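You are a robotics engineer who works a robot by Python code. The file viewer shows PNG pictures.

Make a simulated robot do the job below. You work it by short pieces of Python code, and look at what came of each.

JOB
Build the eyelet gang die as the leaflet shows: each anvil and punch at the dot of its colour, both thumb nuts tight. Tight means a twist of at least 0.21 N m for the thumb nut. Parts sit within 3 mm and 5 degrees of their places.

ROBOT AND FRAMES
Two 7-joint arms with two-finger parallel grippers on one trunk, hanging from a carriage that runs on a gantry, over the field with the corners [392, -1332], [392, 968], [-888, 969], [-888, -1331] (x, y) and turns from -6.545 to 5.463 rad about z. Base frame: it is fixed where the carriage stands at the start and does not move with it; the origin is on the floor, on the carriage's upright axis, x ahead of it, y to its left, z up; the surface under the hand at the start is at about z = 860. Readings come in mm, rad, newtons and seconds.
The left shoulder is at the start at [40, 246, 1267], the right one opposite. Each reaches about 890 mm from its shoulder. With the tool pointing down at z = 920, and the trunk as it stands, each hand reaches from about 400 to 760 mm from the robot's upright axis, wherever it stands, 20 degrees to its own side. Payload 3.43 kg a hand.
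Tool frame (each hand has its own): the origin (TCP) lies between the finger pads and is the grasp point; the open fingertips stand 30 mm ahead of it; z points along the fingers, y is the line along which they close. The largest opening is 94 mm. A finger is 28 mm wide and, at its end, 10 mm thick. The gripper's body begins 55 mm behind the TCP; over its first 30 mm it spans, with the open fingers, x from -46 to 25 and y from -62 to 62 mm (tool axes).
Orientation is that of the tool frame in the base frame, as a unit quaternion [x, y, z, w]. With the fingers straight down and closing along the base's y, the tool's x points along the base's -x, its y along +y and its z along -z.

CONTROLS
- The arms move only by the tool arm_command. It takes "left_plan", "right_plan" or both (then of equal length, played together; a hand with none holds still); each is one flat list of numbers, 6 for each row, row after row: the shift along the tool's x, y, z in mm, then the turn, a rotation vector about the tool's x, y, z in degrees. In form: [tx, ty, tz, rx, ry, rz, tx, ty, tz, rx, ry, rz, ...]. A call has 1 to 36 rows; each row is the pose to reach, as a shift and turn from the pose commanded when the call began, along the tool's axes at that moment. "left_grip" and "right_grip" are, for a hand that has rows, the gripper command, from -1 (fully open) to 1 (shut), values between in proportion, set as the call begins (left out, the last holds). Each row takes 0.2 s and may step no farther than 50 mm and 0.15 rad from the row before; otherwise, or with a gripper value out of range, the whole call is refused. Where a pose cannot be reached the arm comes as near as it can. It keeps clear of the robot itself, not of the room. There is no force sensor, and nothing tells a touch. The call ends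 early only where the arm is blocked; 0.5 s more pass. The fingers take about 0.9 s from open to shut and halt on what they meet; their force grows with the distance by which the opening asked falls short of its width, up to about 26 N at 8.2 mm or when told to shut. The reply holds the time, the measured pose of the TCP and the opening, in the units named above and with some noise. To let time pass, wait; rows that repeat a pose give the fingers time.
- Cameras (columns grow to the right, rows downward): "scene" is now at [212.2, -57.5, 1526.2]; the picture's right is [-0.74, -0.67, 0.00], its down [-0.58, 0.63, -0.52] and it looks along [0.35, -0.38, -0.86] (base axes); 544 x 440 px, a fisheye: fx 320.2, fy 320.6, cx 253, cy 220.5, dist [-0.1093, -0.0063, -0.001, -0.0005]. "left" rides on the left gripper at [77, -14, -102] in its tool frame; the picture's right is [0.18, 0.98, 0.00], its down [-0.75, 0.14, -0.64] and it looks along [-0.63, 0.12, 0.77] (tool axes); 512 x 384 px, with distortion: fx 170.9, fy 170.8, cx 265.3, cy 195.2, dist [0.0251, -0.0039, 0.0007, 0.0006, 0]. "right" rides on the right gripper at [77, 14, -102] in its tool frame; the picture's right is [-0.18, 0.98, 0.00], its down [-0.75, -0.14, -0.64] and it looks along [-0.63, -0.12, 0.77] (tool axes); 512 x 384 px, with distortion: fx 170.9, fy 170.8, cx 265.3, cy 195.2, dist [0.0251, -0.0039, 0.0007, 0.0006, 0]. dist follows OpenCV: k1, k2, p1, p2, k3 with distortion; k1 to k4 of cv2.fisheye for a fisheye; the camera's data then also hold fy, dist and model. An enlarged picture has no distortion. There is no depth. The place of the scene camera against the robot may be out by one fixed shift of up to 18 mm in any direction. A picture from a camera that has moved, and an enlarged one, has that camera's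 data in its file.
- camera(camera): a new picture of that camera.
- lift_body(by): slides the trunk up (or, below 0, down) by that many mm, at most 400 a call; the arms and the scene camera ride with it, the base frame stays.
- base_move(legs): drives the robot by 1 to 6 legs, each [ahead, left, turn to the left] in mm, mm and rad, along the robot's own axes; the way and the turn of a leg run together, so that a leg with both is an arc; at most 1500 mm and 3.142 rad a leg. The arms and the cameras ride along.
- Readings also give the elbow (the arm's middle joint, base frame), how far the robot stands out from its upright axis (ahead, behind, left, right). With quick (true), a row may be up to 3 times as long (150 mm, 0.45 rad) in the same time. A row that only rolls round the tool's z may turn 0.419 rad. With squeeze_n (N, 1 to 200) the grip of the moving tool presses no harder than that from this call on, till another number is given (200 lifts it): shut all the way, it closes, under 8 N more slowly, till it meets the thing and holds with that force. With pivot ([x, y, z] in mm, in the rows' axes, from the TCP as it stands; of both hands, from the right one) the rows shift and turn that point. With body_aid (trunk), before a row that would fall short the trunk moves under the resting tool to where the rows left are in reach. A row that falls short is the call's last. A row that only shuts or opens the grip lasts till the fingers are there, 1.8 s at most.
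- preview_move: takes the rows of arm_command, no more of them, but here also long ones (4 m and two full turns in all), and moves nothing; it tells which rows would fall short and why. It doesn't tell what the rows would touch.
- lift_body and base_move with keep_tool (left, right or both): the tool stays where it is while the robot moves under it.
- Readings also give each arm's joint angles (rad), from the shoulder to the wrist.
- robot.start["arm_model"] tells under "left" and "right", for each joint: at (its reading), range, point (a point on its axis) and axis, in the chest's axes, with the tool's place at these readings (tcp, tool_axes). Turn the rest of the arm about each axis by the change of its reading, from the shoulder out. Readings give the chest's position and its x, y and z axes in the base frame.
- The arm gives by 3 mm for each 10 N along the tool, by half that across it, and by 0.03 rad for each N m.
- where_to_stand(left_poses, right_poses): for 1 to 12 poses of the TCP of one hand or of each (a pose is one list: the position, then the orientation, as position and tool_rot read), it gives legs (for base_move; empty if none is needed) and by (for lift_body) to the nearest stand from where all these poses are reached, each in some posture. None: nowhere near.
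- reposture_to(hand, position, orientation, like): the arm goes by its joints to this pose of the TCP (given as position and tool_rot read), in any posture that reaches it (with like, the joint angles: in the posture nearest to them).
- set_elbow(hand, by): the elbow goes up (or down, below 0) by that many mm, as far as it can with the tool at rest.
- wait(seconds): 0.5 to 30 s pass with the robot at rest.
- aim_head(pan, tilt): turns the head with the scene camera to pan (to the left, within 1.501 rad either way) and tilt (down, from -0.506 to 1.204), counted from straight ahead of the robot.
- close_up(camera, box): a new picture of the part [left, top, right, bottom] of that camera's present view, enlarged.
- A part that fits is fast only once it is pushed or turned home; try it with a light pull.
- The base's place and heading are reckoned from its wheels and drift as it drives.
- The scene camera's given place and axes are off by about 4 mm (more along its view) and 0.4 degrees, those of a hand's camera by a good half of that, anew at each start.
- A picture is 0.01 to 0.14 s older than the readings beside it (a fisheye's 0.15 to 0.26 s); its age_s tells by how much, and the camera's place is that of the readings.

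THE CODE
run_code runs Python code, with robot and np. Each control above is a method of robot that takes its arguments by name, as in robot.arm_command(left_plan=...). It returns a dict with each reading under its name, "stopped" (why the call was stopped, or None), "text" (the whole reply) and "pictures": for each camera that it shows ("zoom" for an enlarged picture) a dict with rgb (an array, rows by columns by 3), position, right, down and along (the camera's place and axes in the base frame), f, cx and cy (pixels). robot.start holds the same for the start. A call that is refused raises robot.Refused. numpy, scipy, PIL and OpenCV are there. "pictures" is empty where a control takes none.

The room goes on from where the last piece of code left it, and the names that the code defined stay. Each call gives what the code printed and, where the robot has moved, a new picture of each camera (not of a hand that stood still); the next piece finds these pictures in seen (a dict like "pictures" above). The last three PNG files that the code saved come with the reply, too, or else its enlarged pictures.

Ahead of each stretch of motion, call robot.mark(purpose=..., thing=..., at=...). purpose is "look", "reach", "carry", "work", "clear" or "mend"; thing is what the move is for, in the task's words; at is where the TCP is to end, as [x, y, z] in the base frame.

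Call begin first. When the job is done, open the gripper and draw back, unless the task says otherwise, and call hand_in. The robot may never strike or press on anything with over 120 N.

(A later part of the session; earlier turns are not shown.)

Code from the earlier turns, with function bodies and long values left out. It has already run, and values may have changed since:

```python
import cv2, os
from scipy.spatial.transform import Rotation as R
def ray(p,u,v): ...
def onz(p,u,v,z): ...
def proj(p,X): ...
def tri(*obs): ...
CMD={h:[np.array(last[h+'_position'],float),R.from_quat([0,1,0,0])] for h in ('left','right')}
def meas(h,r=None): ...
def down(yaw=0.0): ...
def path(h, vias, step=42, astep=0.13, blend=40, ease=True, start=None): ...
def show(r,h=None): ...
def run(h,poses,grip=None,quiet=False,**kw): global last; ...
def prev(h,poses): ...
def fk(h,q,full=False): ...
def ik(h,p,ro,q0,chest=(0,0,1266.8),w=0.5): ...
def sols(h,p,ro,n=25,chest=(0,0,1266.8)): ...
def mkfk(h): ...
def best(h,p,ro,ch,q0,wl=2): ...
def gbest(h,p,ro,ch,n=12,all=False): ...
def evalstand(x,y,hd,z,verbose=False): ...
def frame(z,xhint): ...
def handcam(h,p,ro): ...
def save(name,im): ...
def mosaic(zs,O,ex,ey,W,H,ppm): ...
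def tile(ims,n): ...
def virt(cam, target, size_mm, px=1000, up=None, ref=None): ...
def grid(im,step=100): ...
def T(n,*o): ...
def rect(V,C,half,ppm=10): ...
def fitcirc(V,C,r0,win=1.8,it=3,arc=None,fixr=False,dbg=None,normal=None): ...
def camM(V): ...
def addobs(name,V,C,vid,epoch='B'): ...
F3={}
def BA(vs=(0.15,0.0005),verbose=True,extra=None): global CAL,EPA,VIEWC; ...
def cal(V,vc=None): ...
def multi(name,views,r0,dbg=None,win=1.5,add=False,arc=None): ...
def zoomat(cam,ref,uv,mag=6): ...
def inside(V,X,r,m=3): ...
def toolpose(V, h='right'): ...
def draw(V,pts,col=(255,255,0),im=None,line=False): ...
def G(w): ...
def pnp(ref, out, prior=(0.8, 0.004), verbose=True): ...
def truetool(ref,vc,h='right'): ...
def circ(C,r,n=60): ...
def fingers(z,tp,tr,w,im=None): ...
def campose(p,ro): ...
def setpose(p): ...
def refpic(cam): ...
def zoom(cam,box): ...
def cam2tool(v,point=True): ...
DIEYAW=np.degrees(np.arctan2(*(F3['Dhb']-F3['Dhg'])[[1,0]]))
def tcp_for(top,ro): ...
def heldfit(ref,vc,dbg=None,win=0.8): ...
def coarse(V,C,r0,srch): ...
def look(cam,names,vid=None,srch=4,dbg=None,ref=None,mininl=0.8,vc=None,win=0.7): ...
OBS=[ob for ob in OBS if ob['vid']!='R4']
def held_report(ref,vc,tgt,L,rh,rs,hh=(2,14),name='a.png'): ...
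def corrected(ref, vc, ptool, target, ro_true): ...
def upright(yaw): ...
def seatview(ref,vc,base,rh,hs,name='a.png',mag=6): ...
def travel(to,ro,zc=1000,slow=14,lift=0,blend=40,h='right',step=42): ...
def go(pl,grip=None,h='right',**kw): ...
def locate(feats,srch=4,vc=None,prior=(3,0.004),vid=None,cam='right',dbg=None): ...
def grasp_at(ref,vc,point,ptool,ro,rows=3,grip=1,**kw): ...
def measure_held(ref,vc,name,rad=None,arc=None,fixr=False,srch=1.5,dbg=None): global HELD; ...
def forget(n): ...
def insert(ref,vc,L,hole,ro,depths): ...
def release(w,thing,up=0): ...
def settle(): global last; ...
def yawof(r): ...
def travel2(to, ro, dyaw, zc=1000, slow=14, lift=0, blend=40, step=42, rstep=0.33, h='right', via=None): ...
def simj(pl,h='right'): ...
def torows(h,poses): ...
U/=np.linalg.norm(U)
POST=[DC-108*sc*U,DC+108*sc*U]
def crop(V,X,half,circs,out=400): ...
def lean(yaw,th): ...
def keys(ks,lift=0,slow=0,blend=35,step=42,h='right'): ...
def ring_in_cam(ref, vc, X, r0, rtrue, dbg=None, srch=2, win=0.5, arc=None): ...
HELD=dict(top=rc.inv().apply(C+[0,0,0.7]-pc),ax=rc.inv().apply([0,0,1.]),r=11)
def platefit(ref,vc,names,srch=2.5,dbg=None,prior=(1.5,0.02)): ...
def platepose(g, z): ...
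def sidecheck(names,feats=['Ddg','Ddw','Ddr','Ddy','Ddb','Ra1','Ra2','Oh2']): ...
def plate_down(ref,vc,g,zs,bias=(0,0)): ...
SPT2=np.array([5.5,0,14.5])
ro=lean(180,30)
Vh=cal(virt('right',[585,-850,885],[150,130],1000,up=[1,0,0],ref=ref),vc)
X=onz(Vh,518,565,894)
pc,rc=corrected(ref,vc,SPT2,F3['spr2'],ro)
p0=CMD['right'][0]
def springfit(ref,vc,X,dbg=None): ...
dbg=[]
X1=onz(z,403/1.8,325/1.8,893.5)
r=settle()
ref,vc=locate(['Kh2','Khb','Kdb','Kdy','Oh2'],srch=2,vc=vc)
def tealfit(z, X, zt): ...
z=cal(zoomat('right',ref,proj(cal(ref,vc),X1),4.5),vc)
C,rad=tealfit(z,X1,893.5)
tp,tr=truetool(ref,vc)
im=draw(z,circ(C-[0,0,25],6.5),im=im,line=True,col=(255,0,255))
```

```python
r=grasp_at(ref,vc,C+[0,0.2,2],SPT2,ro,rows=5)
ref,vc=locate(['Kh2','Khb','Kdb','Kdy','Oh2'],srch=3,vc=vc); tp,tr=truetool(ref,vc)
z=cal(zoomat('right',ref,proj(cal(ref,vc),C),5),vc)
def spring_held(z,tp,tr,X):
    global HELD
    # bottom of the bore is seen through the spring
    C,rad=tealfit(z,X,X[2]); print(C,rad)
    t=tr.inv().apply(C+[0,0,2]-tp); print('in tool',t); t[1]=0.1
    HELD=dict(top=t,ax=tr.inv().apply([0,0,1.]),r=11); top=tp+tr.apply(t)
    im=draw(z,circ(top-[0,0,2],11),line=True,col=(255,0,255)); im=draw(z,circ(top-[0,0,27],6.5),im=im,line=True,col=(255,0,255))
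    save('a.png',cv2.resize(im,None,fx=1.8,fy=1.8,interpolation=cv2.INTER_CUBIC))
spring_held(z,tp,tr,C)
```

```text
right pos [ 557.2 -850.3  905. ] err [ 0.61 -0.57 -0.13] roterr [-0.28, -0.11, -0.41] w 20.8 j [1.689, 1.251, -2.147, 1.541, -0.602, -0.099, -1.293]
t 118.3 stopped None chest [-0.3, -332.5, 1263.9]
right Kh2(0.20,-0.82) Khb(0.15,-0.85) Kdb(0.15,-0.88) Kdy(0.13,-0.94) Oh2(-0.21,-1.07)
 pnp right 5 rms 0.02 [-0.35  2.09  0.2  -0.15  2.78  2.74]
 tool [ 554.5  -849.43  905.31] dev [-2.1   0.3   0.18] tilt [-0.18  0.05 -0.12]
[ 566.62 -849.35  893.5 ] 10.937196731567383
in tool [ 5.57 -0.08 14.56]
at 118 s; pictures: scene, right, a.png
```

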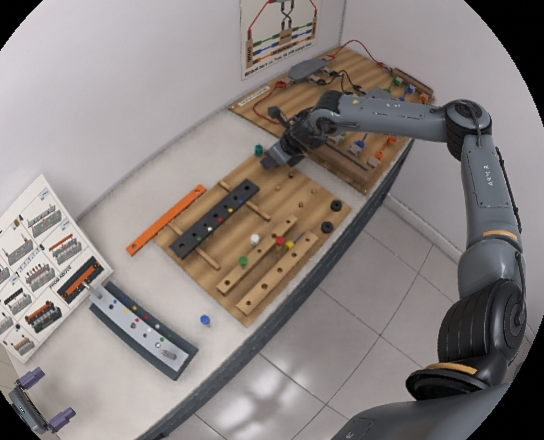

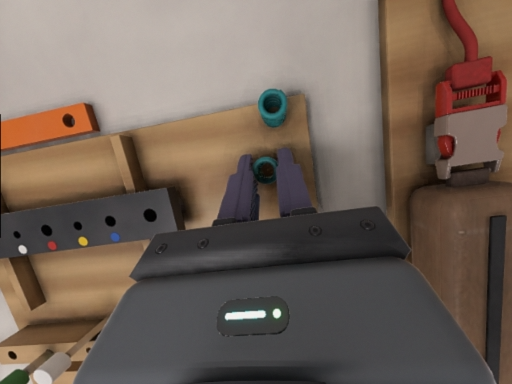

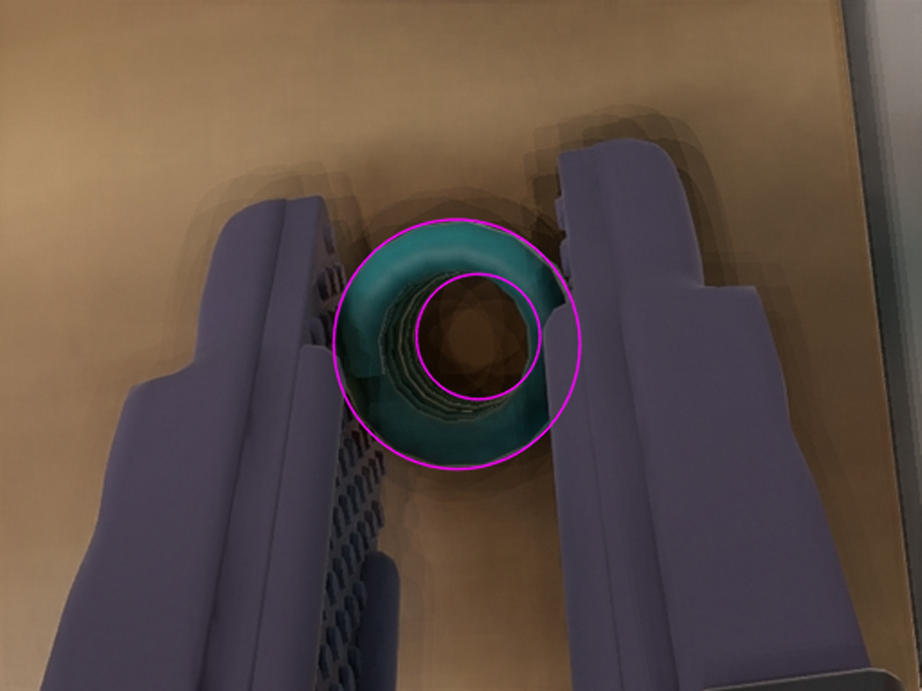

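```python
ro=lean(180+DIEYAW,30); hov=tcp_for(F3['P2']+[0,0,28+4],ro); print(hov)
p0,r0=CMD['right']
pl=keys([(np.r_[p0[:2],965],r0),([562,-600,1015],lean(185,30)),(hov+[0,-50,18],ro),(hov+[0,0,15],ro),(hov,ro)],slow=6,blend=28)
robot.mark(purpose='carry',thing='spring',at=tcp_for(POST[1]+[0,0,56],ro).tolist())
r=go(pl); forget('spr2')
ref,vc=locate(['P2','Oh1','Kh1','Kdg','Kdw','Oh2'],srch=3.5)
err=held_report(ref,vc,F3['P2'],28,11,6.5,hh=(2,26))
```

```text
[ 570.77 -303.2  1033.68]
right pos [ 570.3 -304.9 1032.3] err [-0.47 -1.7  -1.38] roterr [0.05, 0.09, -0.04] w 20.8 j [1.799, 0.134, -1.847, 1.562, -1.161, -0.265, -0.33]
t 122.3 stopped None chest [-0.9, -333.8, 1261.7]
Oh2 not in view
right P2(2.48,1.91) Oh1(2.85,1.13) Kh1(2.32,1.27) Kdg(2.22,1.22) Kdw(2.24,1.14)
 pnp right 5 rms 0.05 [ 1.99  1.84  0.83 -3.35 -0.61 -1.46]
 tool [ 568.42 -305.1  1033.07] dev [-2.35 -1.9  -0.6 ] tilt [0.05 0.18 0.09]
 dev [-2.35 -1.9  -0.6 ] tilt [0.05 0.18 0.09] top err [-2.39 -1.87 31.36] tip err [-2.53 -1.89  3.36]
at 122 s; pictures: scene, right, a.png
```

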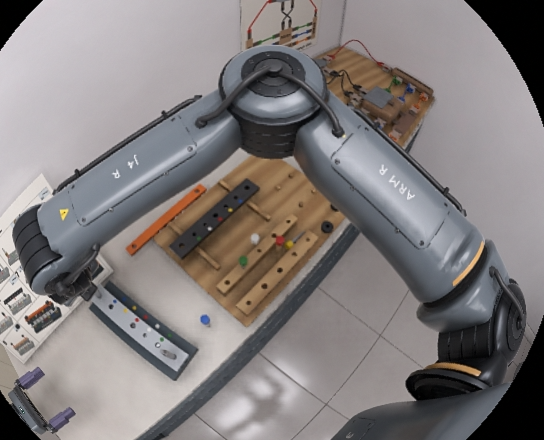

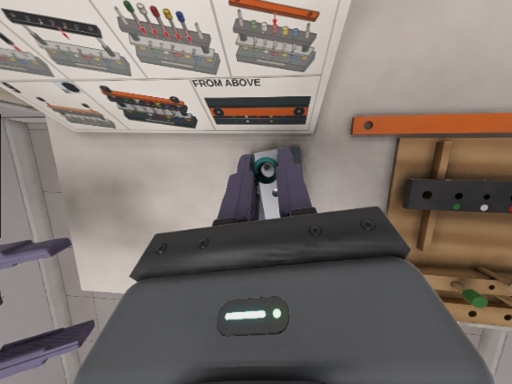

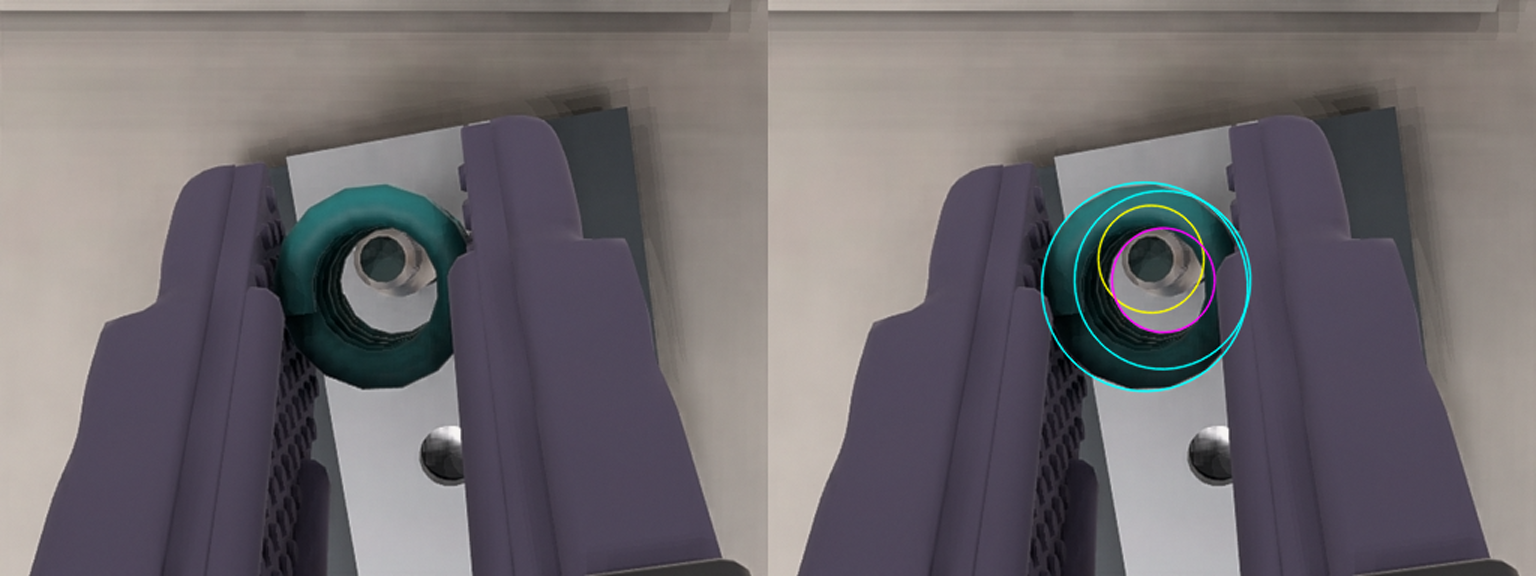

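```python
r=insert(ref,vc,28,F3['P2']+[-0.3,-0.2,0],ro,(-3,-1,6,13))
ref,vc=locate(['P2','Oh1','Kh1','Kdg'],srch=3,vc=vc)
err=held_report(ref,vc,F3['P2'],28,11,6.5,hh=(2,26))
if np.linalg.norm(err[:2])<1.8:
    r=insert(ref,vc,28,F3['P2'],ro,(14,20,27,38,54,69,78,81))
    ref,vc=locate(['P2','Oh1','Kh1'],srch=3,vc=vc*0.6)
    err=held_report(ref,vc,F3['P2'],28,11,6.5,hh=(2,26))
    V2=virt('left',[560,-305,945],[160,130],800); save('c.png',V2['rgb'])
```

```text
right pos [ 573.  -303.1 1016.8] err [ 0.13 -1.64 -0.48] roterr [0.09, 0.27, 0.05] w 20.8 j [1.775, 0.126, -1.861, 1.543, -1.14, -0.283, -0.342]
t 123.6 stopped None chest [-0.9, -333.8, 1261.8]
right P2(-0.17,0.59)! Oh1(-0.20,0.43) Kh1(0.00,1.24) Kdg(0.06,1.48)
 pnp right 3 rms 0.04 [ 1.45  2.11  0.06 -4.04  1.65 -3.16]
 tool [ 570.3  -303.17 1017.52] dev [-2.57 -1.7   0.24] tilt [-0.06  0.21  0.22]
 dev [-2.57 -1.7   0.24] tilt [-0.06  0.21  0.22] top err [-0.48  0.04 15.83] tip err [ -0.54  -0.06 -12.17]
right pos [ 572.9 -303.3  949.4] err [-0.49 -1.85  0.96] roterr [0.06, 0.31, 0.31] w 20.8 j [1.672, 0.101, -1.948, 1.494, -1.025, -0.361, -0.377]
t 125.5 stopped None chest [-1.0, -333.7, 1261.2]
Kh1 not in view
right P2(0.44,1.04) Oh1(0.25,1.30)
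 pnp right 2 rms 0.00 [ 1.95  1.97 -0.15  0.23  0.4  -0.67]
 tool [ 571.52 -303.5   948.74] dev [-1.86 -2.05  0.3 ] tilt [-0.02 -0.02  0.04]
 dev [-1.86 -2.05  0.3 ] tilt [-0.02 -0.02  0.04] top err [  0.8   -0.33 -52.88] tip err [  0.86  -0.35 -80.88]
at 125 s; pictures: scene, right, a.png, c.png
```

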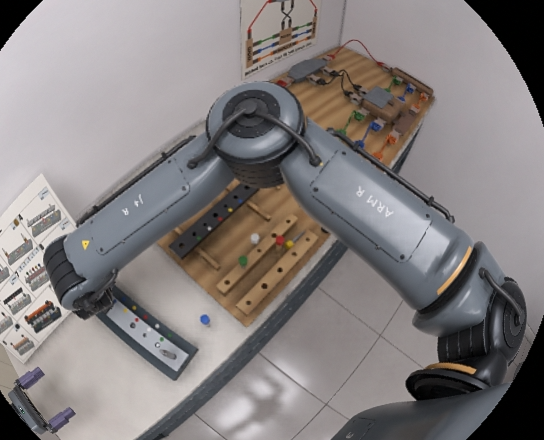

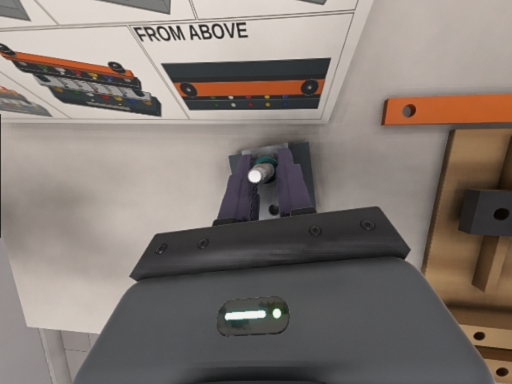

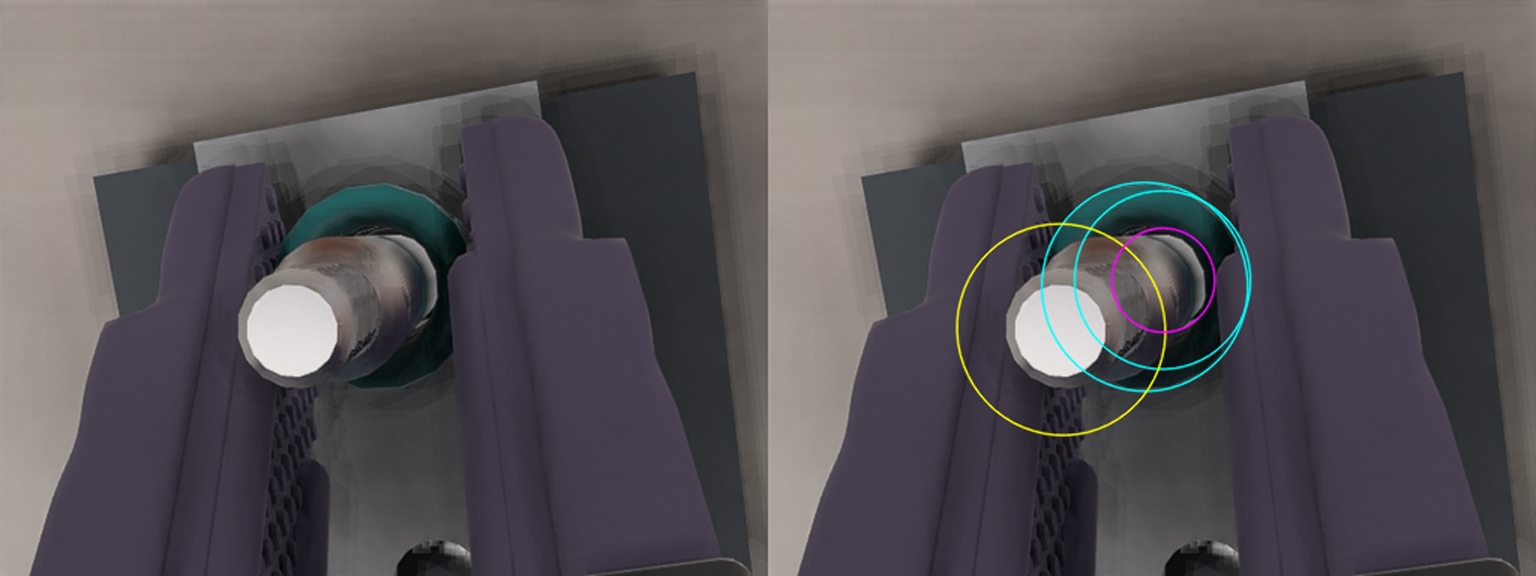

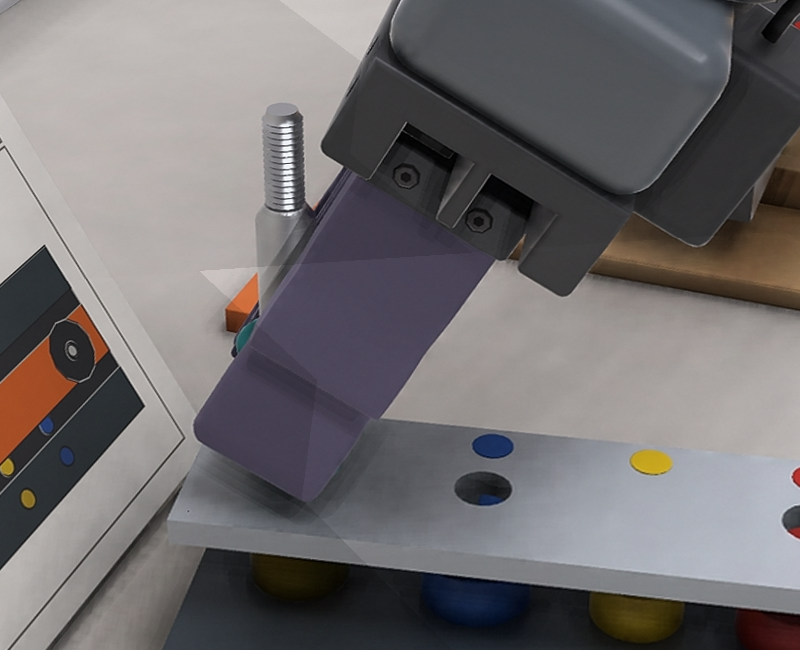

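```python
r=release(40,'spring'); print(r['right_width'])
ro=lean(180,30); gp=F3['spr1']-ro.apply(SPT2); print(gp)
p0,r0=CMD['right']
pl=keys([(p0+r0.apply([0,0,-85]),r0),([535,-420,1015],lean(188,30)),(np.r_[gp[:2],975],ro),(gp+[0,0,32],ro)],slow=0,blend=25)
robot.mark(purpose='reach',thing='spring',at=gp.tolist())
r=go(pl)
ref,vc=locate(['Kh2','Khb','Kdb','Kdy','Oh2'],srch=4); tp,tr=truetool(ref,vc)
z=cal(zoomat('right',ref,proj(cal(ref,vc),F3['spr1']),5),vc)
C,rad=tealfit(z,F3['spr1'],893.5); print(C-F3['spr1'],rad)
im=fingers(z,tp,tr,r['right_width']); im=draw(z,circ(C,11),im=im,line=True,col=(255,0,255)); save('a.png',im)
```

```text
39.6
[ 601.51 -862.12  905.26]
right pos [ 601.8 -866.   936. ] err [ 0.29 -3.88 -1.26] roterr [0.11, 0.09, 0.03] w 39.6 j [1.723, 1.145, -2.121, 1.36, -0.67, 0.017, -1.307]
t 130.6 stopped None chest [-1.8, -333.1, 1261.0]
right Kh2(-3.45,4.33)! Khb(1.81,4.91) Kdb(2.12,3.82)! Kdy(1.86,5.01) Oh2(2.57,5.04)
 pnp right 3 rms 0.04 [ 3.97  0.89  0.92 -2.1   0.77 -1.18]
 tool [ 599.58 -865.84  936.18] dev [-1.92 -3.72 -1.08] tilt [-0.01  0.12  0.09]
[-0.16 -0.29 -1.95] 11.222820281982422
at 131 s; pictures: scene, right, a.png
```

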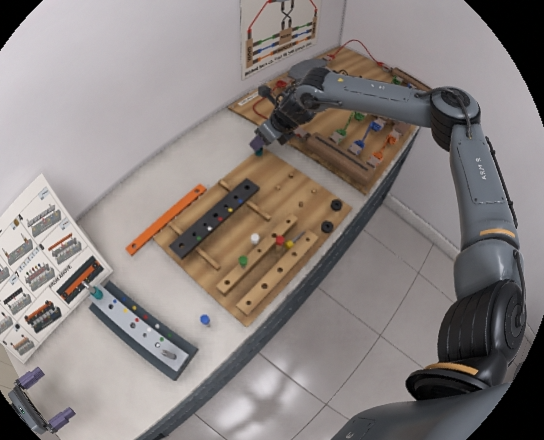

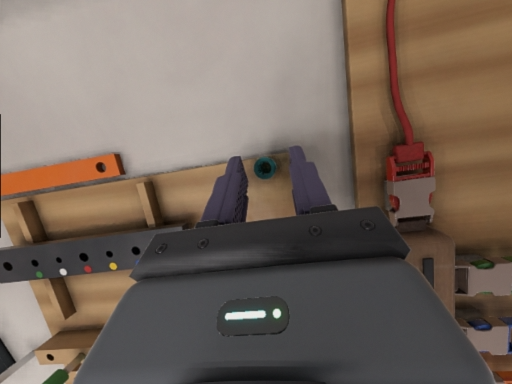

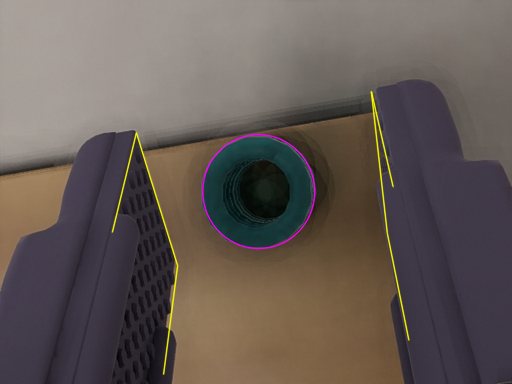

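```python
def absorb(d): CMD['right'][0]=CMD['right'][0]+np.array(d,float)
pc,rc=corrected(ref,vc,SPT2,C+[0,0,2],ro)
r=run('right',[(pc+[0,0,h],rc) for h in (24,10,2,0)]); absorb([-0.8,-2.8,0])
ref,vc=locate(['Kh2','Khb','Kdb','Kdy','Oh2'],srch=4); tp,tr=truetool(ref,vc)
z=cal(zoomat('right',ref,proj(cal(ref,vc),F3['spr1']),5),vc)
C,rad=tealfit(z,F3['spr1'],893.5); print(C-F3['spr1'],rad,tr.inv().apply(C+[0,0,2]-tp))
assert np.linalg.norm(tr.inv().apply(C+[0,0,2]-tp)-SPT2)<3
r=grasp_at(ref,vc,C+[0,0.2,2],SPT2,ro,rows=4)
ref,vc=locate(['Kh2','Khb','Kdb','Kdy','Oh2'],srch=3,vc=vc); tp,tr=truetool(ref,vc)
z=cal(zoomat('right',ref,proj(cal(ref,vc),C),5),vc); spring_held(z,tp,tr,C)
```

```text
right pos [ 602.8 -860.2  904.5] err [-0.48 -1.5  -1.89] roterr [0.07, 0.21, 0.23] w 39.6 j [1.646, 1.112, -2.121, 1.33, -0.602, 0.009, -1.293]
t 131.7 stopped None chest [-1.8, -333.1, 1261.0]
right Kh2(-4.47,-2.74)! Khb(1.92,-2.46) Kdb(2.02,-2.61) Kdy(2.16,-2.74) Oh2(2.00,-2.12)
 pnp right 4 rms 0.04 [-1.9   1.28  0.59 -4.38 -0.02 -0.73]
 tool [ 600.9  -859.29  906.29] dev [-1.57  2.21 -0.1 ] tilt [0.05 0.24 0.06]
[-0.44  0.09 -1.95] 10.909127235412598 [ 5.19  2.75 15.42]
right pos [ 603.7 -861.6  904.4] err [ 1.05  2.44 -1.  ] roterr [-0.03, 0.33, -0.08] w 20.9 j [1.644, 1.112, -2.121, 1.323, -0.599, 0.014, -1.299]
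t 132.6 stopped None chest [-1.8, -333.2, 1261.0]
right Kh2(-2.34,2.37)! Khb(-0.33,0.47) Kdb(-0.31,0.35) Kdy(-0.18,0.34) Oh2(-0.06,0.61)
 pnp right 4 rms 0.05 [-1.74  0.84  0.87 -5.75 -0.16 -0.64]
 tool [ 601.26 -861.98  904.96] dev [-1.39  2.06 -0.44] tilt [0.07 0.32 0.07]
[ 612.9  -861.72  893.5 ] 11.388397216796875
in tool [ 5.37 -0.26 14.01]
at 133 s; pictures: scene, right, a.png
```

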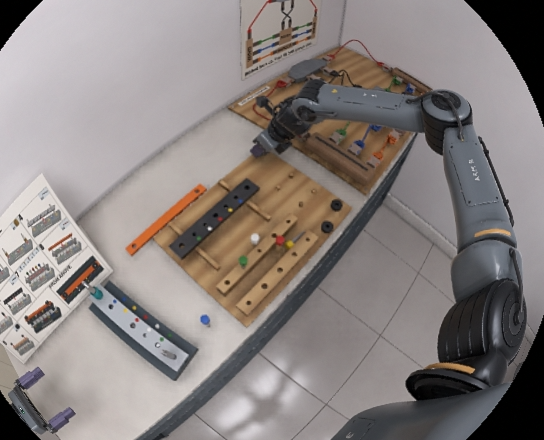

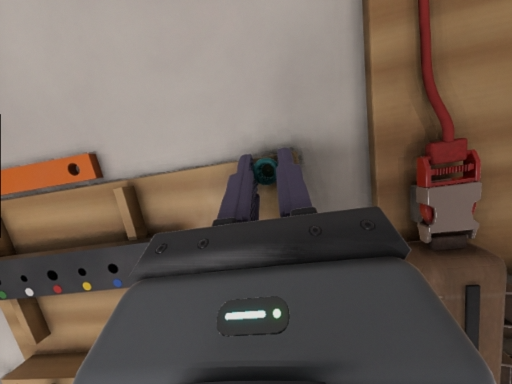

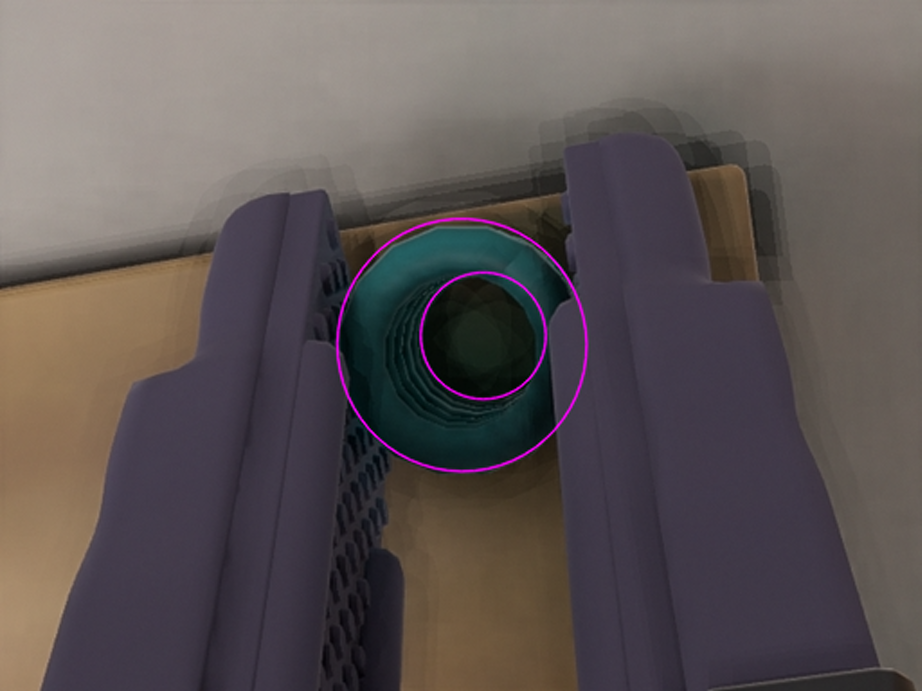

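```python
absorb([0,2.1,0])
ro=lean(165,30); hov=tcp_for(F3['P1']+[0,0,28+4],ro); print(hov)
p0,r0=CMD['right']
pl=keys([(np.r_[p0[:2],965],r0),([520,-640,1010],lean(175,30)),(hov+[25,-55,16],ro),(hov+[0,0,14],ro),(hov,ro)],slow=5,blend=26)
robot.mark(purpose='carry',thing='spring',at=tcp_for(POST[0]+[0,0,56],ro).tolist())
r=go(pl); forget('spr1'); r=settle()
ref,vc=locate(['P1','Ddg','Ddw','Ddr','Ddy','Rp1','Ra1'],srch=4)
err=held_report(ref,vc,F3['P1'],28,11,6.5,hh=(2,26))
```

```text
[ 358.99 -335.7  1033.3 ]
right pos [ 356.  -336.4 1032.7] err [-2.99 -0.7  -0.6 ] roterr [0.09, 0.07, 0.03] w 20.9 j [2.251, -0.171, -2.011, 2.208, -1.183, -0.044, 0.969]
t 136.7 stopped None chest [0.3, -332.2, 1264.1]
right P1(3.18,0.41)! Ddg(3.04,0.20) Ddw(2.92,0.20) Ddr(2.89,0.09) Ddy(2.90,0.02) Rp1(2.49,0.32) Ra1(2.53,0.62)
 pnp right 6 rms 0.07 [ 1.62  2.4  -0.   -1.08  0.22 -2.56]
 tool [ 356.04 -336.2  1033.6 ] dev [-2.95 -0.5   0.3 ] tilt [0.03 0.04 0.15]
 dev [-2.95 -0.5   0.3 ] tilt [0.03 0.04 0.15] top err [-2.95 -0.46 32.29] tip err [-2.94 -0.47  4.29]
at 137 s; pictures: scene, right, a.png
```

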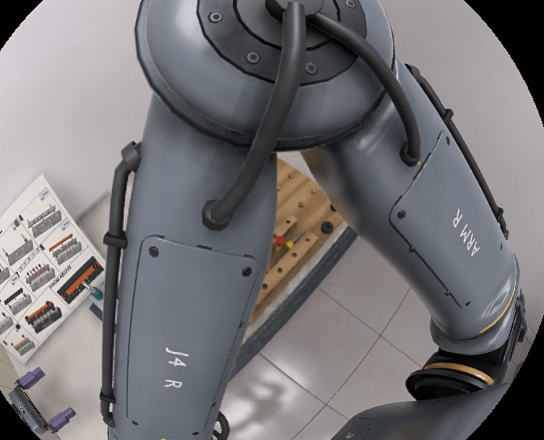

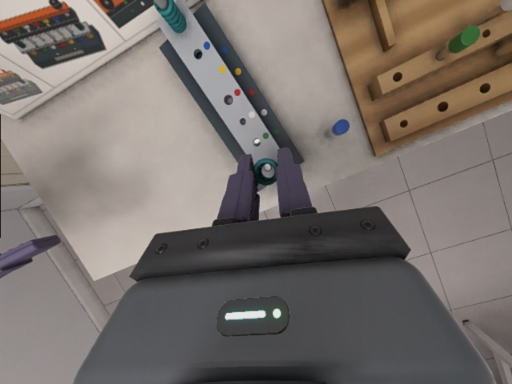

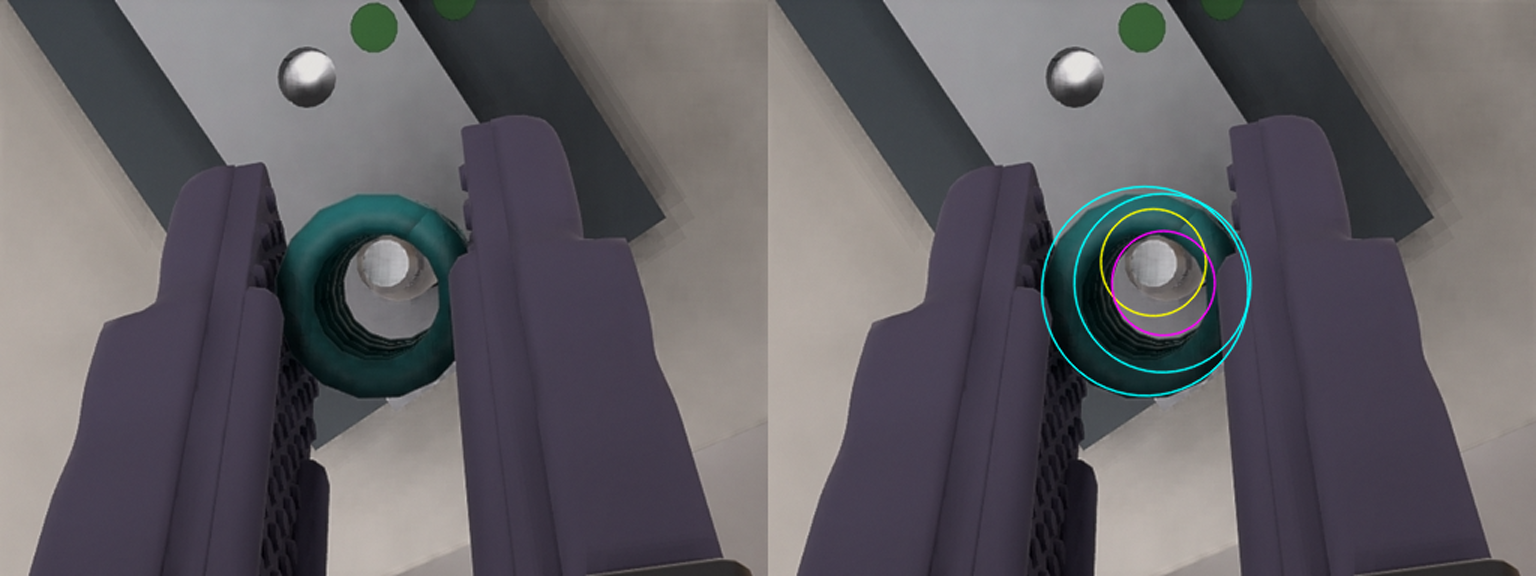

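```python
pc,rc=corrected(ref,vc,HELD['top']-28*HELD['ax'],F3['P1'],ro)
rows=[(pc+[bx,0,-d],rc) for d,bx in ((-3.5,0),(-1,0),(6,-0.2),(13,-0.5),(19,-0.6),(26,-0.6),(37,-0.8))]
r=run('right',rows)
ref,vc=locate(['P1','Ddg','Ddw','Ddr','Ddy','Ra1'],srch=3,vc=vc)
err=held_report(ref,vc,F3['P1'],28,11,6.5,hh=(2,26))
if err[2]<-29:
    r=insert(ref,vc,28,F3['P1']+[0.2,0,0],ro,(46,60,72,78,80))
    ref,vc=locate(['P1','Ddg','Ddw','Ddr','Ddy'],srch=3,vc=vc*0.6)
    err=held_report(ref,vc,F3['P1'],28,11,6.5,hh=(2,26))
```

```text
right pos [ 361.5 -335.7  991. ] err [ 0.39 -0.52 -1.  ] roterr [-0.03, 0.01, 0.27] w 20.9 j [2.173, -0.236, -2.103, 2.166, -1.145, -0.134, 0.986]
t 139.0 stopped None chest [0.3, -332.1, 1264.3]
right P1(-1.62,0.64) Ddg(-1.53,0.53) Ddw(-1.58,0.47) Ddr(-1.65,0.35) Ddy(-1.62,0.27) Ra1(-1.98,0.96)
 pnp right 6 rms 0.04 [ 1.48  0.56 -0.66 -2.48  1.01 -4.95]
 tool [ 359.76 -336.37  992.64] dev [-1.35 -1.19  0.65] tilt [0.04 0.11 0.3 ]
 dev [-1.35 -1.19  0.65] tilt [0.04 0.11 0.3 ] top err [ 0.77 -0.64 -8.67] tip err [  0.77  -0.66 -36.67]
right pos [ 359.9 -335.3  949. ] err [-0.6  -0.81  0.35] roterr [0.11, 0.15, -0.04] w 20.9 j [2.026, -0.274, -2.164, 2.101, -1.18, -0.237, 0.995]
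t 140.5 stopped None chest [-1.0, -334.0, 1264.6]
right P1(0.12,0.02) Ddg(0.24,-0.28) Ddw(0.29,-0.39) Ddr(0.35,-0.54) Ddy(0.44,-0.65)
 pnp right 5 rms 0.02 [ 0.99  0.25 -0.35 -3.57  0.56 -6.25]
 tool [ 359.49 -335.19  949.01] dev [-1.01 -0.7   0.35] tilt [0.1  0.14 0.38]
 dev [-1.01 -0.7   0.35] tilt [0.1  0.14 0.38] top err [  0.5    0.53 -52.3 ] tip err [  0.52   0.54 -80.3 ]
at 140 s; pictures: scene, right, a.png
```

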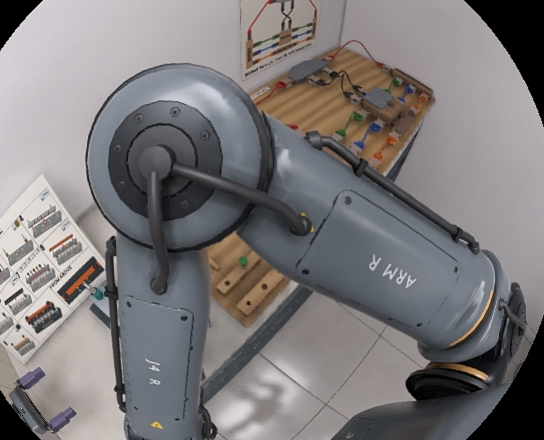

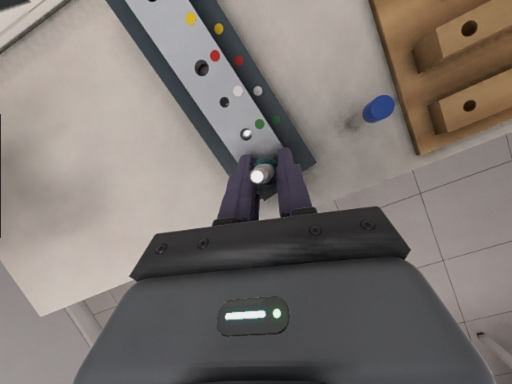

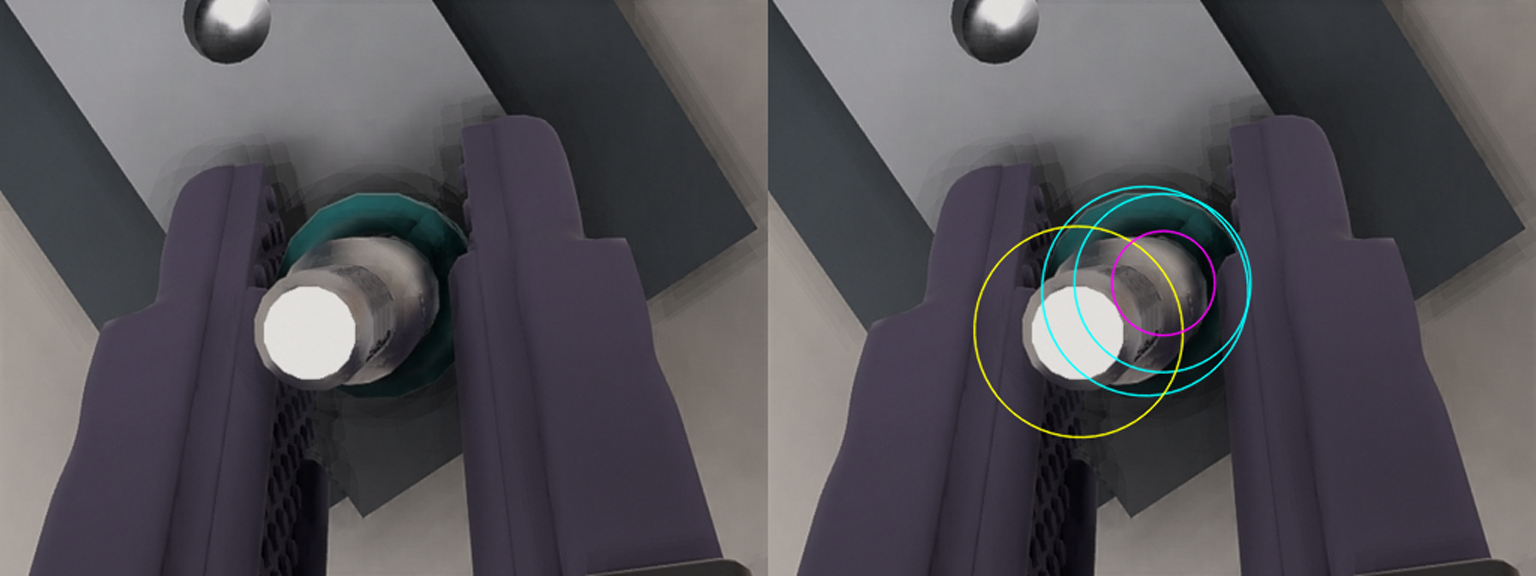

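```python
r=release(60,'spring'); print(r['right_width'])
KU=F3['Kh2']-F3['Kh1']; KU/=np.linalg.norm(KU); KC=(F3['Kh1']+F3['Kh2'])/2; KY=np.degrees(np.arctan2(KU[1],KU[0]))+180; print(KC,KY)
ro=down(KY); gp=KC+[0,0,16]
p0,r0=CMD['right']
pl=keys([(np.r_[p0[:2],1045],r0),([450,-480,1015],lean(125,15)),(np.r_[gp[:2],975],ro),(gp+[0,0,24],ro)],slow=8,blend=22)
robot.mark(purpose='reach',thing='black plate',at=gp.tolist())
r=go(pl)
ref,vc=locate(['Khr','Kdr','Kdy','Khy','Kdb','Khb','Oh2','Rp4','Rp5'])
tp,tr=truetool(ref,vc); print(tp-gp)
```

```text
59.9
[ 543.64 -631.48  891.56] 89.99632103379048
right pos [ 545.9 -629.8  929. ] err [ 2.26  1.68 -2.56] roterr [-0.16, 0.16, 0.17] w 59.9 j [1.778, 0.663, -2.145, 1.478, -1.145, 0.204, 0.805]
t 145.3 stopped None chest [-0.9, -332.2, 1263.5]
Rp5 not in view
right Khr(-0.83,-0.01) Kdr(-0.89,-0.11) Kdy(-1.05,-0.32) Khy(-0.97,-0.28) Kdb(-1.18,-0.56) Khb(-1.07,-0.52) Oh2(0.09,-0.53) Rp4(-1.83,0.00)
 pnp right 8 rms 0.06 [-1.44 -0.15  1.36 -0.28  4.3  -0.65]
 tool [ 544.67 -630.87  930.45] dev [ 1.03  0.61 -1.12] tilt [0.05 0.16 0.19]
[ 1.03  0.61 22.88]
at 145 s; pictures: scene, right, 926_zoom.png, 927_zoom.png, 928_zoom.png
```

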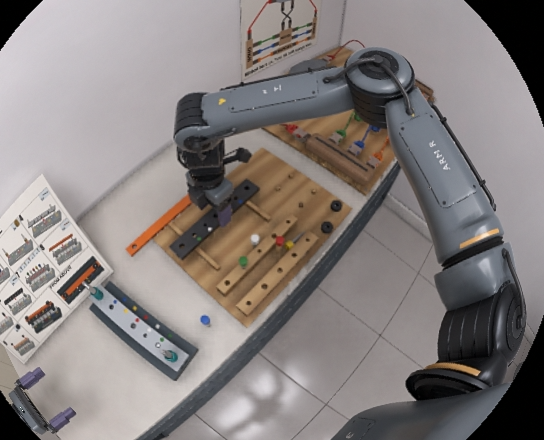

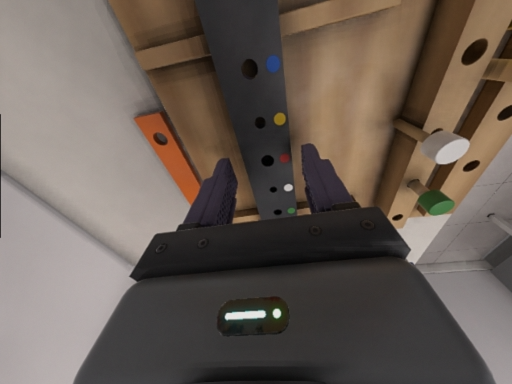

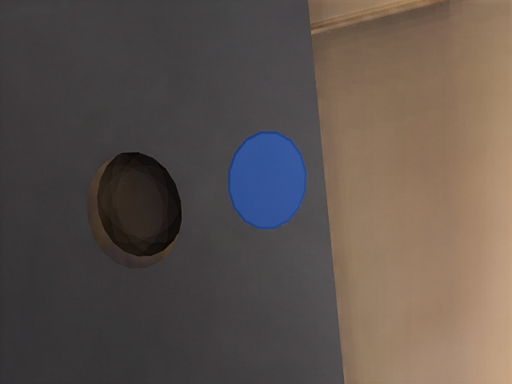

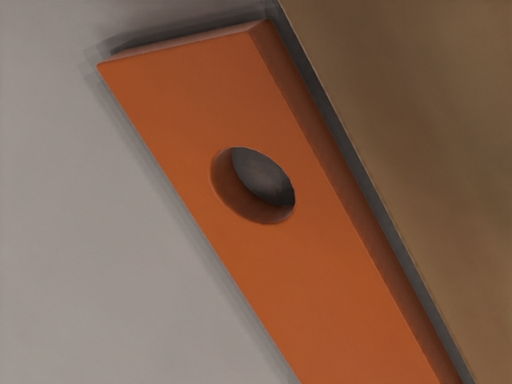

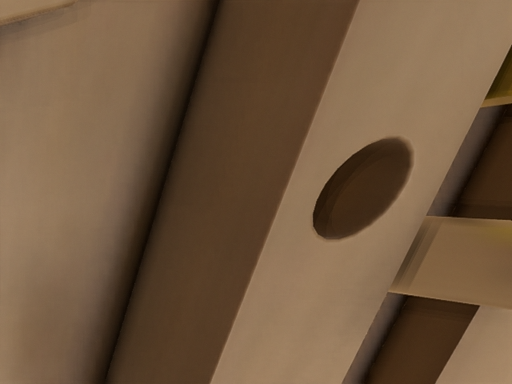

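```python
pc,rc=corrected(ref,vc,np.zeros(3),gp+[0.2,0,-0.5],ro)
r=run('right',[(pc+[0,0,h],rc) for h in (14,4,0)],quiet=True)
r=run('right',[(pc,rc)]*4,grip=1)
ref,vc=locate(['Khr','Kdr','Kdy','Khy','Kdb','Khb','Kdw','Khw'],vc=vc,srch=3,prior=(3,0.003))
tp,tr=truetool(ref,vc)
PLATE={n:tr.inv().apply(F3[n]-tp) for n in F3 if n[0]=='K'}
hov,ro=platepose('K',F3['P1'][2]+12+4); print(hov,(ro*down(180+DIEYAW).inv()).as_rotvec(degrees=True))
```

```text
right pos [ 543.9 -631.7  907.5] err [ 1.09  0.38 -0.68] roterr [0.21, -0.0, 0.03] w 43.8 j [1.731, 0.663, -2.147, 1.461, -1.107, 0.178, 0.801]
t 147.5 stopped None chest [-0.9, -332.2, 1263.5]
right Khr(0.08,1.29) Kdr(0.15,1.12) Kdy(0.18,1.27) Khy(0.14,1.38) Kdb(0.25,1.30) Khb(0.24,1.41) Kdw(0.06,1.04) Khw(-0.08,1.17)
 pnp right 8 rms 0.06 [-1.29 -1.12  0.23 -0.81  1.8   0.64]
 tool [ 543.73 -632.9   907.35] dev [ 0.92 -0.81 -0.83] tilt [0.06 0.09 0.04]
[ 477.86 -319.77 1023.64] [ 0.44  0.1  -0.15]
at 148 s; pictures: scene, right, 934_zoom.png, 935_zoom.png, 936_zoom.png
```

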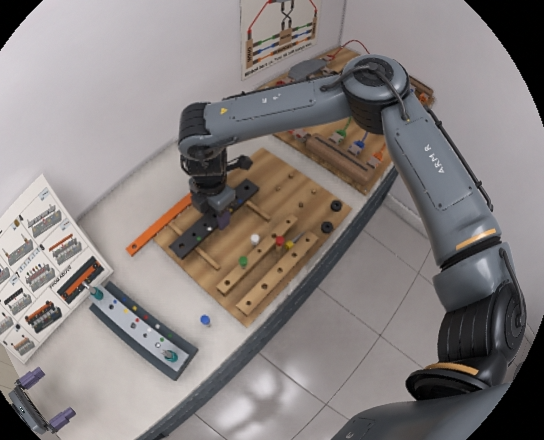

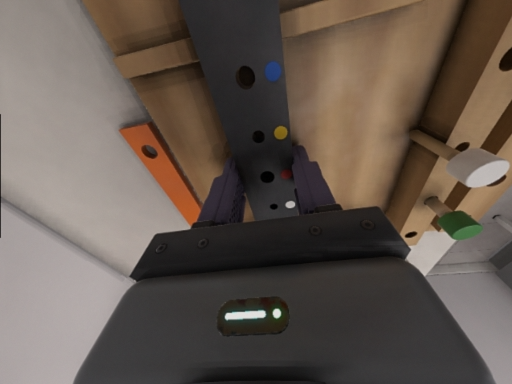

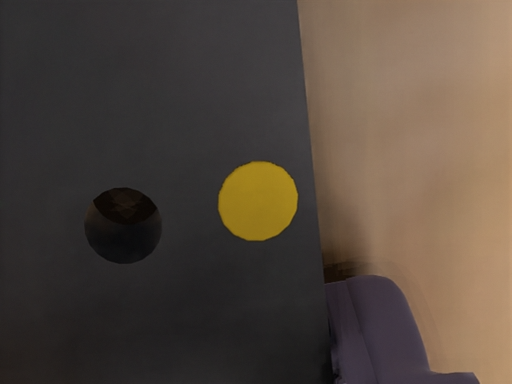

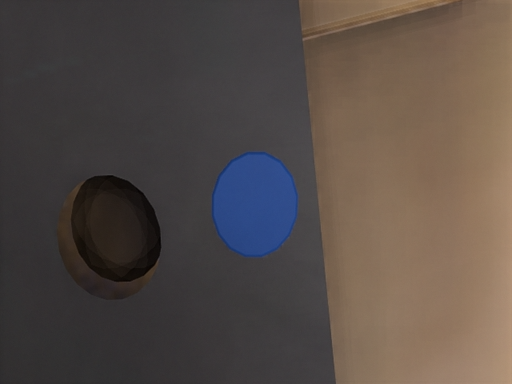

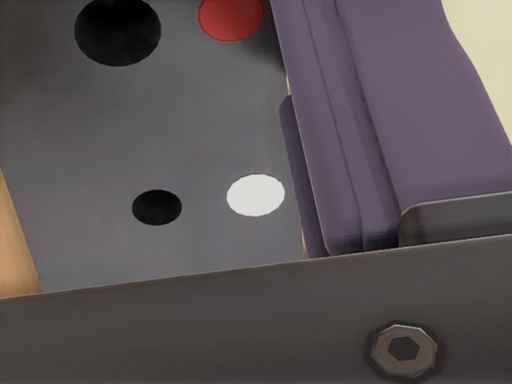

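```python
ro=R.from_rotvec(U*(-(ro*down(180+DIEYAW).inv()).as_rotvec()@U))*ro
OBS[:]=[o for o in OBS if o['f'][0]!='K']
robot.mark(purpose='carry',thing='black plate',at=(hov-[0,0,58]).tolist())
p0,r0=CMD['right']
pl=keys([(np.r_[p0[:2],985],r0),([520,-540,1040],down(118)),(hov+[3,-25,17],down(184)),(hov+[0,0,10],ro),(hov,ro)],lift=10,slow=3,blend=24)
r=go(pl)
ref=refpic('right'); o=look('right',['Ddw','Ddr','Ddy','Ddb','Rp1','Ra1','Oh1','Ra2'],ref=ref,srch=3.5,mininl=0.65); vc=pnp(ref,o,prior=(3,0.004))
platefit(ref,vc,['Khr','Kdr','Kdy','Khy','Kdb','Khb','Kdw','Khw'])
print(F3['Kh1']-F3['P1'],F3['Kh2']-F3['P2'])
lref,lvc,o=sidecheck(['Kh1','Kh2','Khb','Khg'],feats=['Gdg','Gdb','Ra1','Ra2','Ra4','Oh2','Oh1'][2:]+['Ddg','Ddr','Ddb'])
V2=virt('left',[476,-320,965],[300,140],1300); save('c.png',V2['rgb'])
```

```text
right pos [ 477.9 -320.1 1024.9] err [ 0.04 -0.33  1.26] roterr [0.0, -0.02, -0.02] w 43.8 j [1.981, 0.047, -2.037, 1.571, -1.126, 0.412, -0.23]
t 151.7 stopped None chest [-1.1, -332.2, 1263.5]
Oh1 not in view
right Ddw(1.62,0.43) Ddr(1.26,0.16) Ddy(0.91,0.11) Ddb(0.57,-0.04) Rp1(1.53,2.35) Ra1(2.21,2.54) Ra2(1.98,2.97)
 pnp right 7 rms 0.04 [-0.08  1.75 -1.75 -1.51  1.14 -2.66]
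right Khr(-0.07,-0.02) Kdr(0.00,0.04) Kdy(0.02,0.01) Khy(-0.03,-0.02) Kdb(0.07,-0.00) Khb(-0.01,-0.02)! Kdw(0.05,0.08) Khw(-0.01,-0.05)
 plate in hand: shift [ 0.06 -0.02 -0.12] turn deg [0.19 0.09 0.  ] rms 0.05 7
[-0.18 -0.42 18.66] [-0.47  0.12 18.73]
left Ra1(-0.11,2.82) Ra2(0.13,0.87)! Ra4(2.13,0.83)! Oh2(2.68,-1.75)! Oh1(-1.17,0.48)! Ddg(-2.89,-0.06)! Ddr(-2.53,-1.36)! Ddb(2.22,0.54)!
 pnp left 1 rms 0.00 [-0.14 -0.7  -0.44  0.84  0.   -0.26]
left Kh1(-0.51,0.55) Kh2(-0.01,-0.22) Khb(-0.26,-0.05) Khg(-0.49,0.35)
at 152 s; pictures: scene, right, c.png
```

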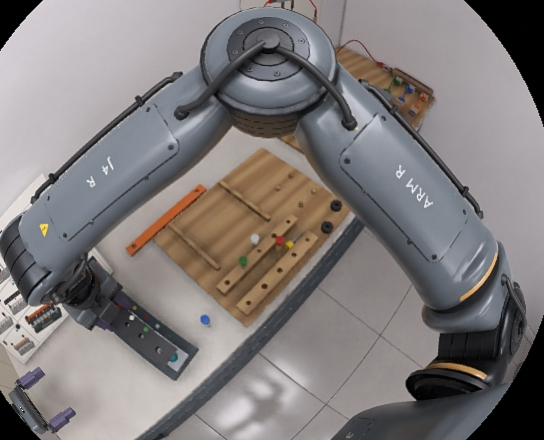

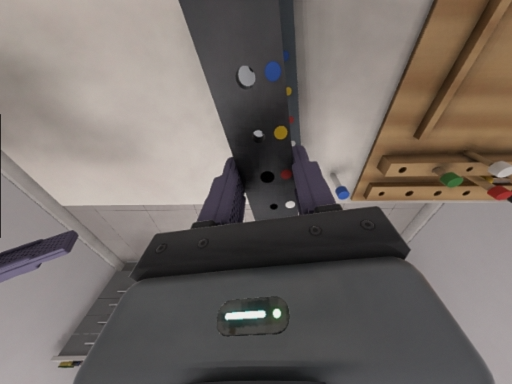

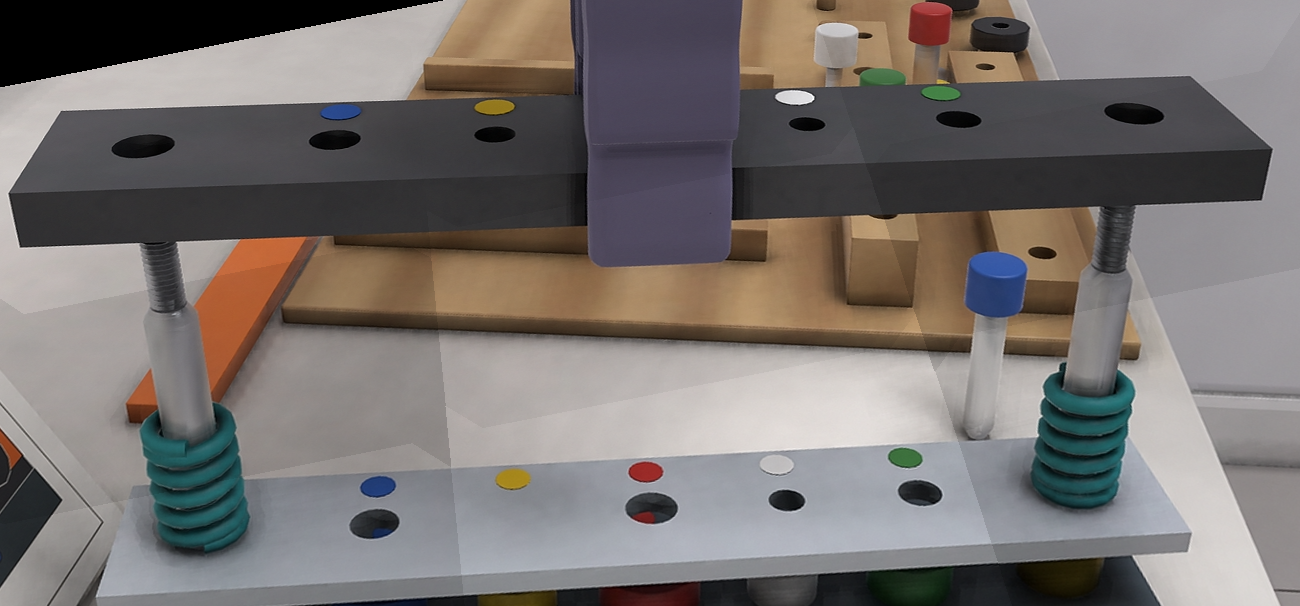

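```python
r=plate_down(ref,vc,'K',[1006,1000,992,986,981,976,969])
ref=refpic('right'); o=look('right',['Ddw','Ddr','Ddy','Ddb','Rp1','Ra1','Ra2'],ref=ref,srch=3.5,mininl=0.65,vc=vc); vc=pnp(ref,o,prior=(3,0.004))
platefit(ref,vc,['Khr','Kdr','Kdy','Khy','Kdb','Kdw','Khw'])
print(F3['Kh1']-POST[0],F3['Kh2']-POST[1],truetool(ref,vc)[0]-CMD['right'][0])
V2=virt('left',[476,-320,950],[300,140],1300); save('c.png',V2['rgb'])
```

```text
right pos [ 477.6 -319.6  982.3] err [-0.59  0.01  0.21] roterr [0.18, -0.02, 0.13] w 43.8 j [1.902, 0.033, -2.072, 1.552, -1.087, 0.342, -0.229]
t 153.6 stopped None chest [-1.1, -332.2, 1263.5]
right Ddw(-2.91,0.33)! Ddr(0.04,0.09) Ddy(0.22,0.07) Ddb(0.40,0.09) Rp1(-0.73,-1.17) Ra1(-0.91,-0.89) Ra2(-1.09,-1.41)
 pnp right 6 rms 0.03 [ 0.35  1.33 -0.65 -1.87  0.72 -3.87]
right Khr(-0.02,-0.03) Kdr(0.05,0.03) Kdy(0.02,0.01) Khy(0.00,-0.05) Kdb(0.04,0.00) Kdw(0.02,0.08) Khw(0.02,-0.06)
 plate in hand: shift [ 0.01 -0.01  0.  ] turn deg [ 0.11 -0.01  0.  ] rms 0.05 7
[-0.31 -0.4  86.4 ] [-0.52 -0.3  86.32] [-0.79 -0.41  1.5 ]
at 154 s; pictures: scene, right, c.png
```

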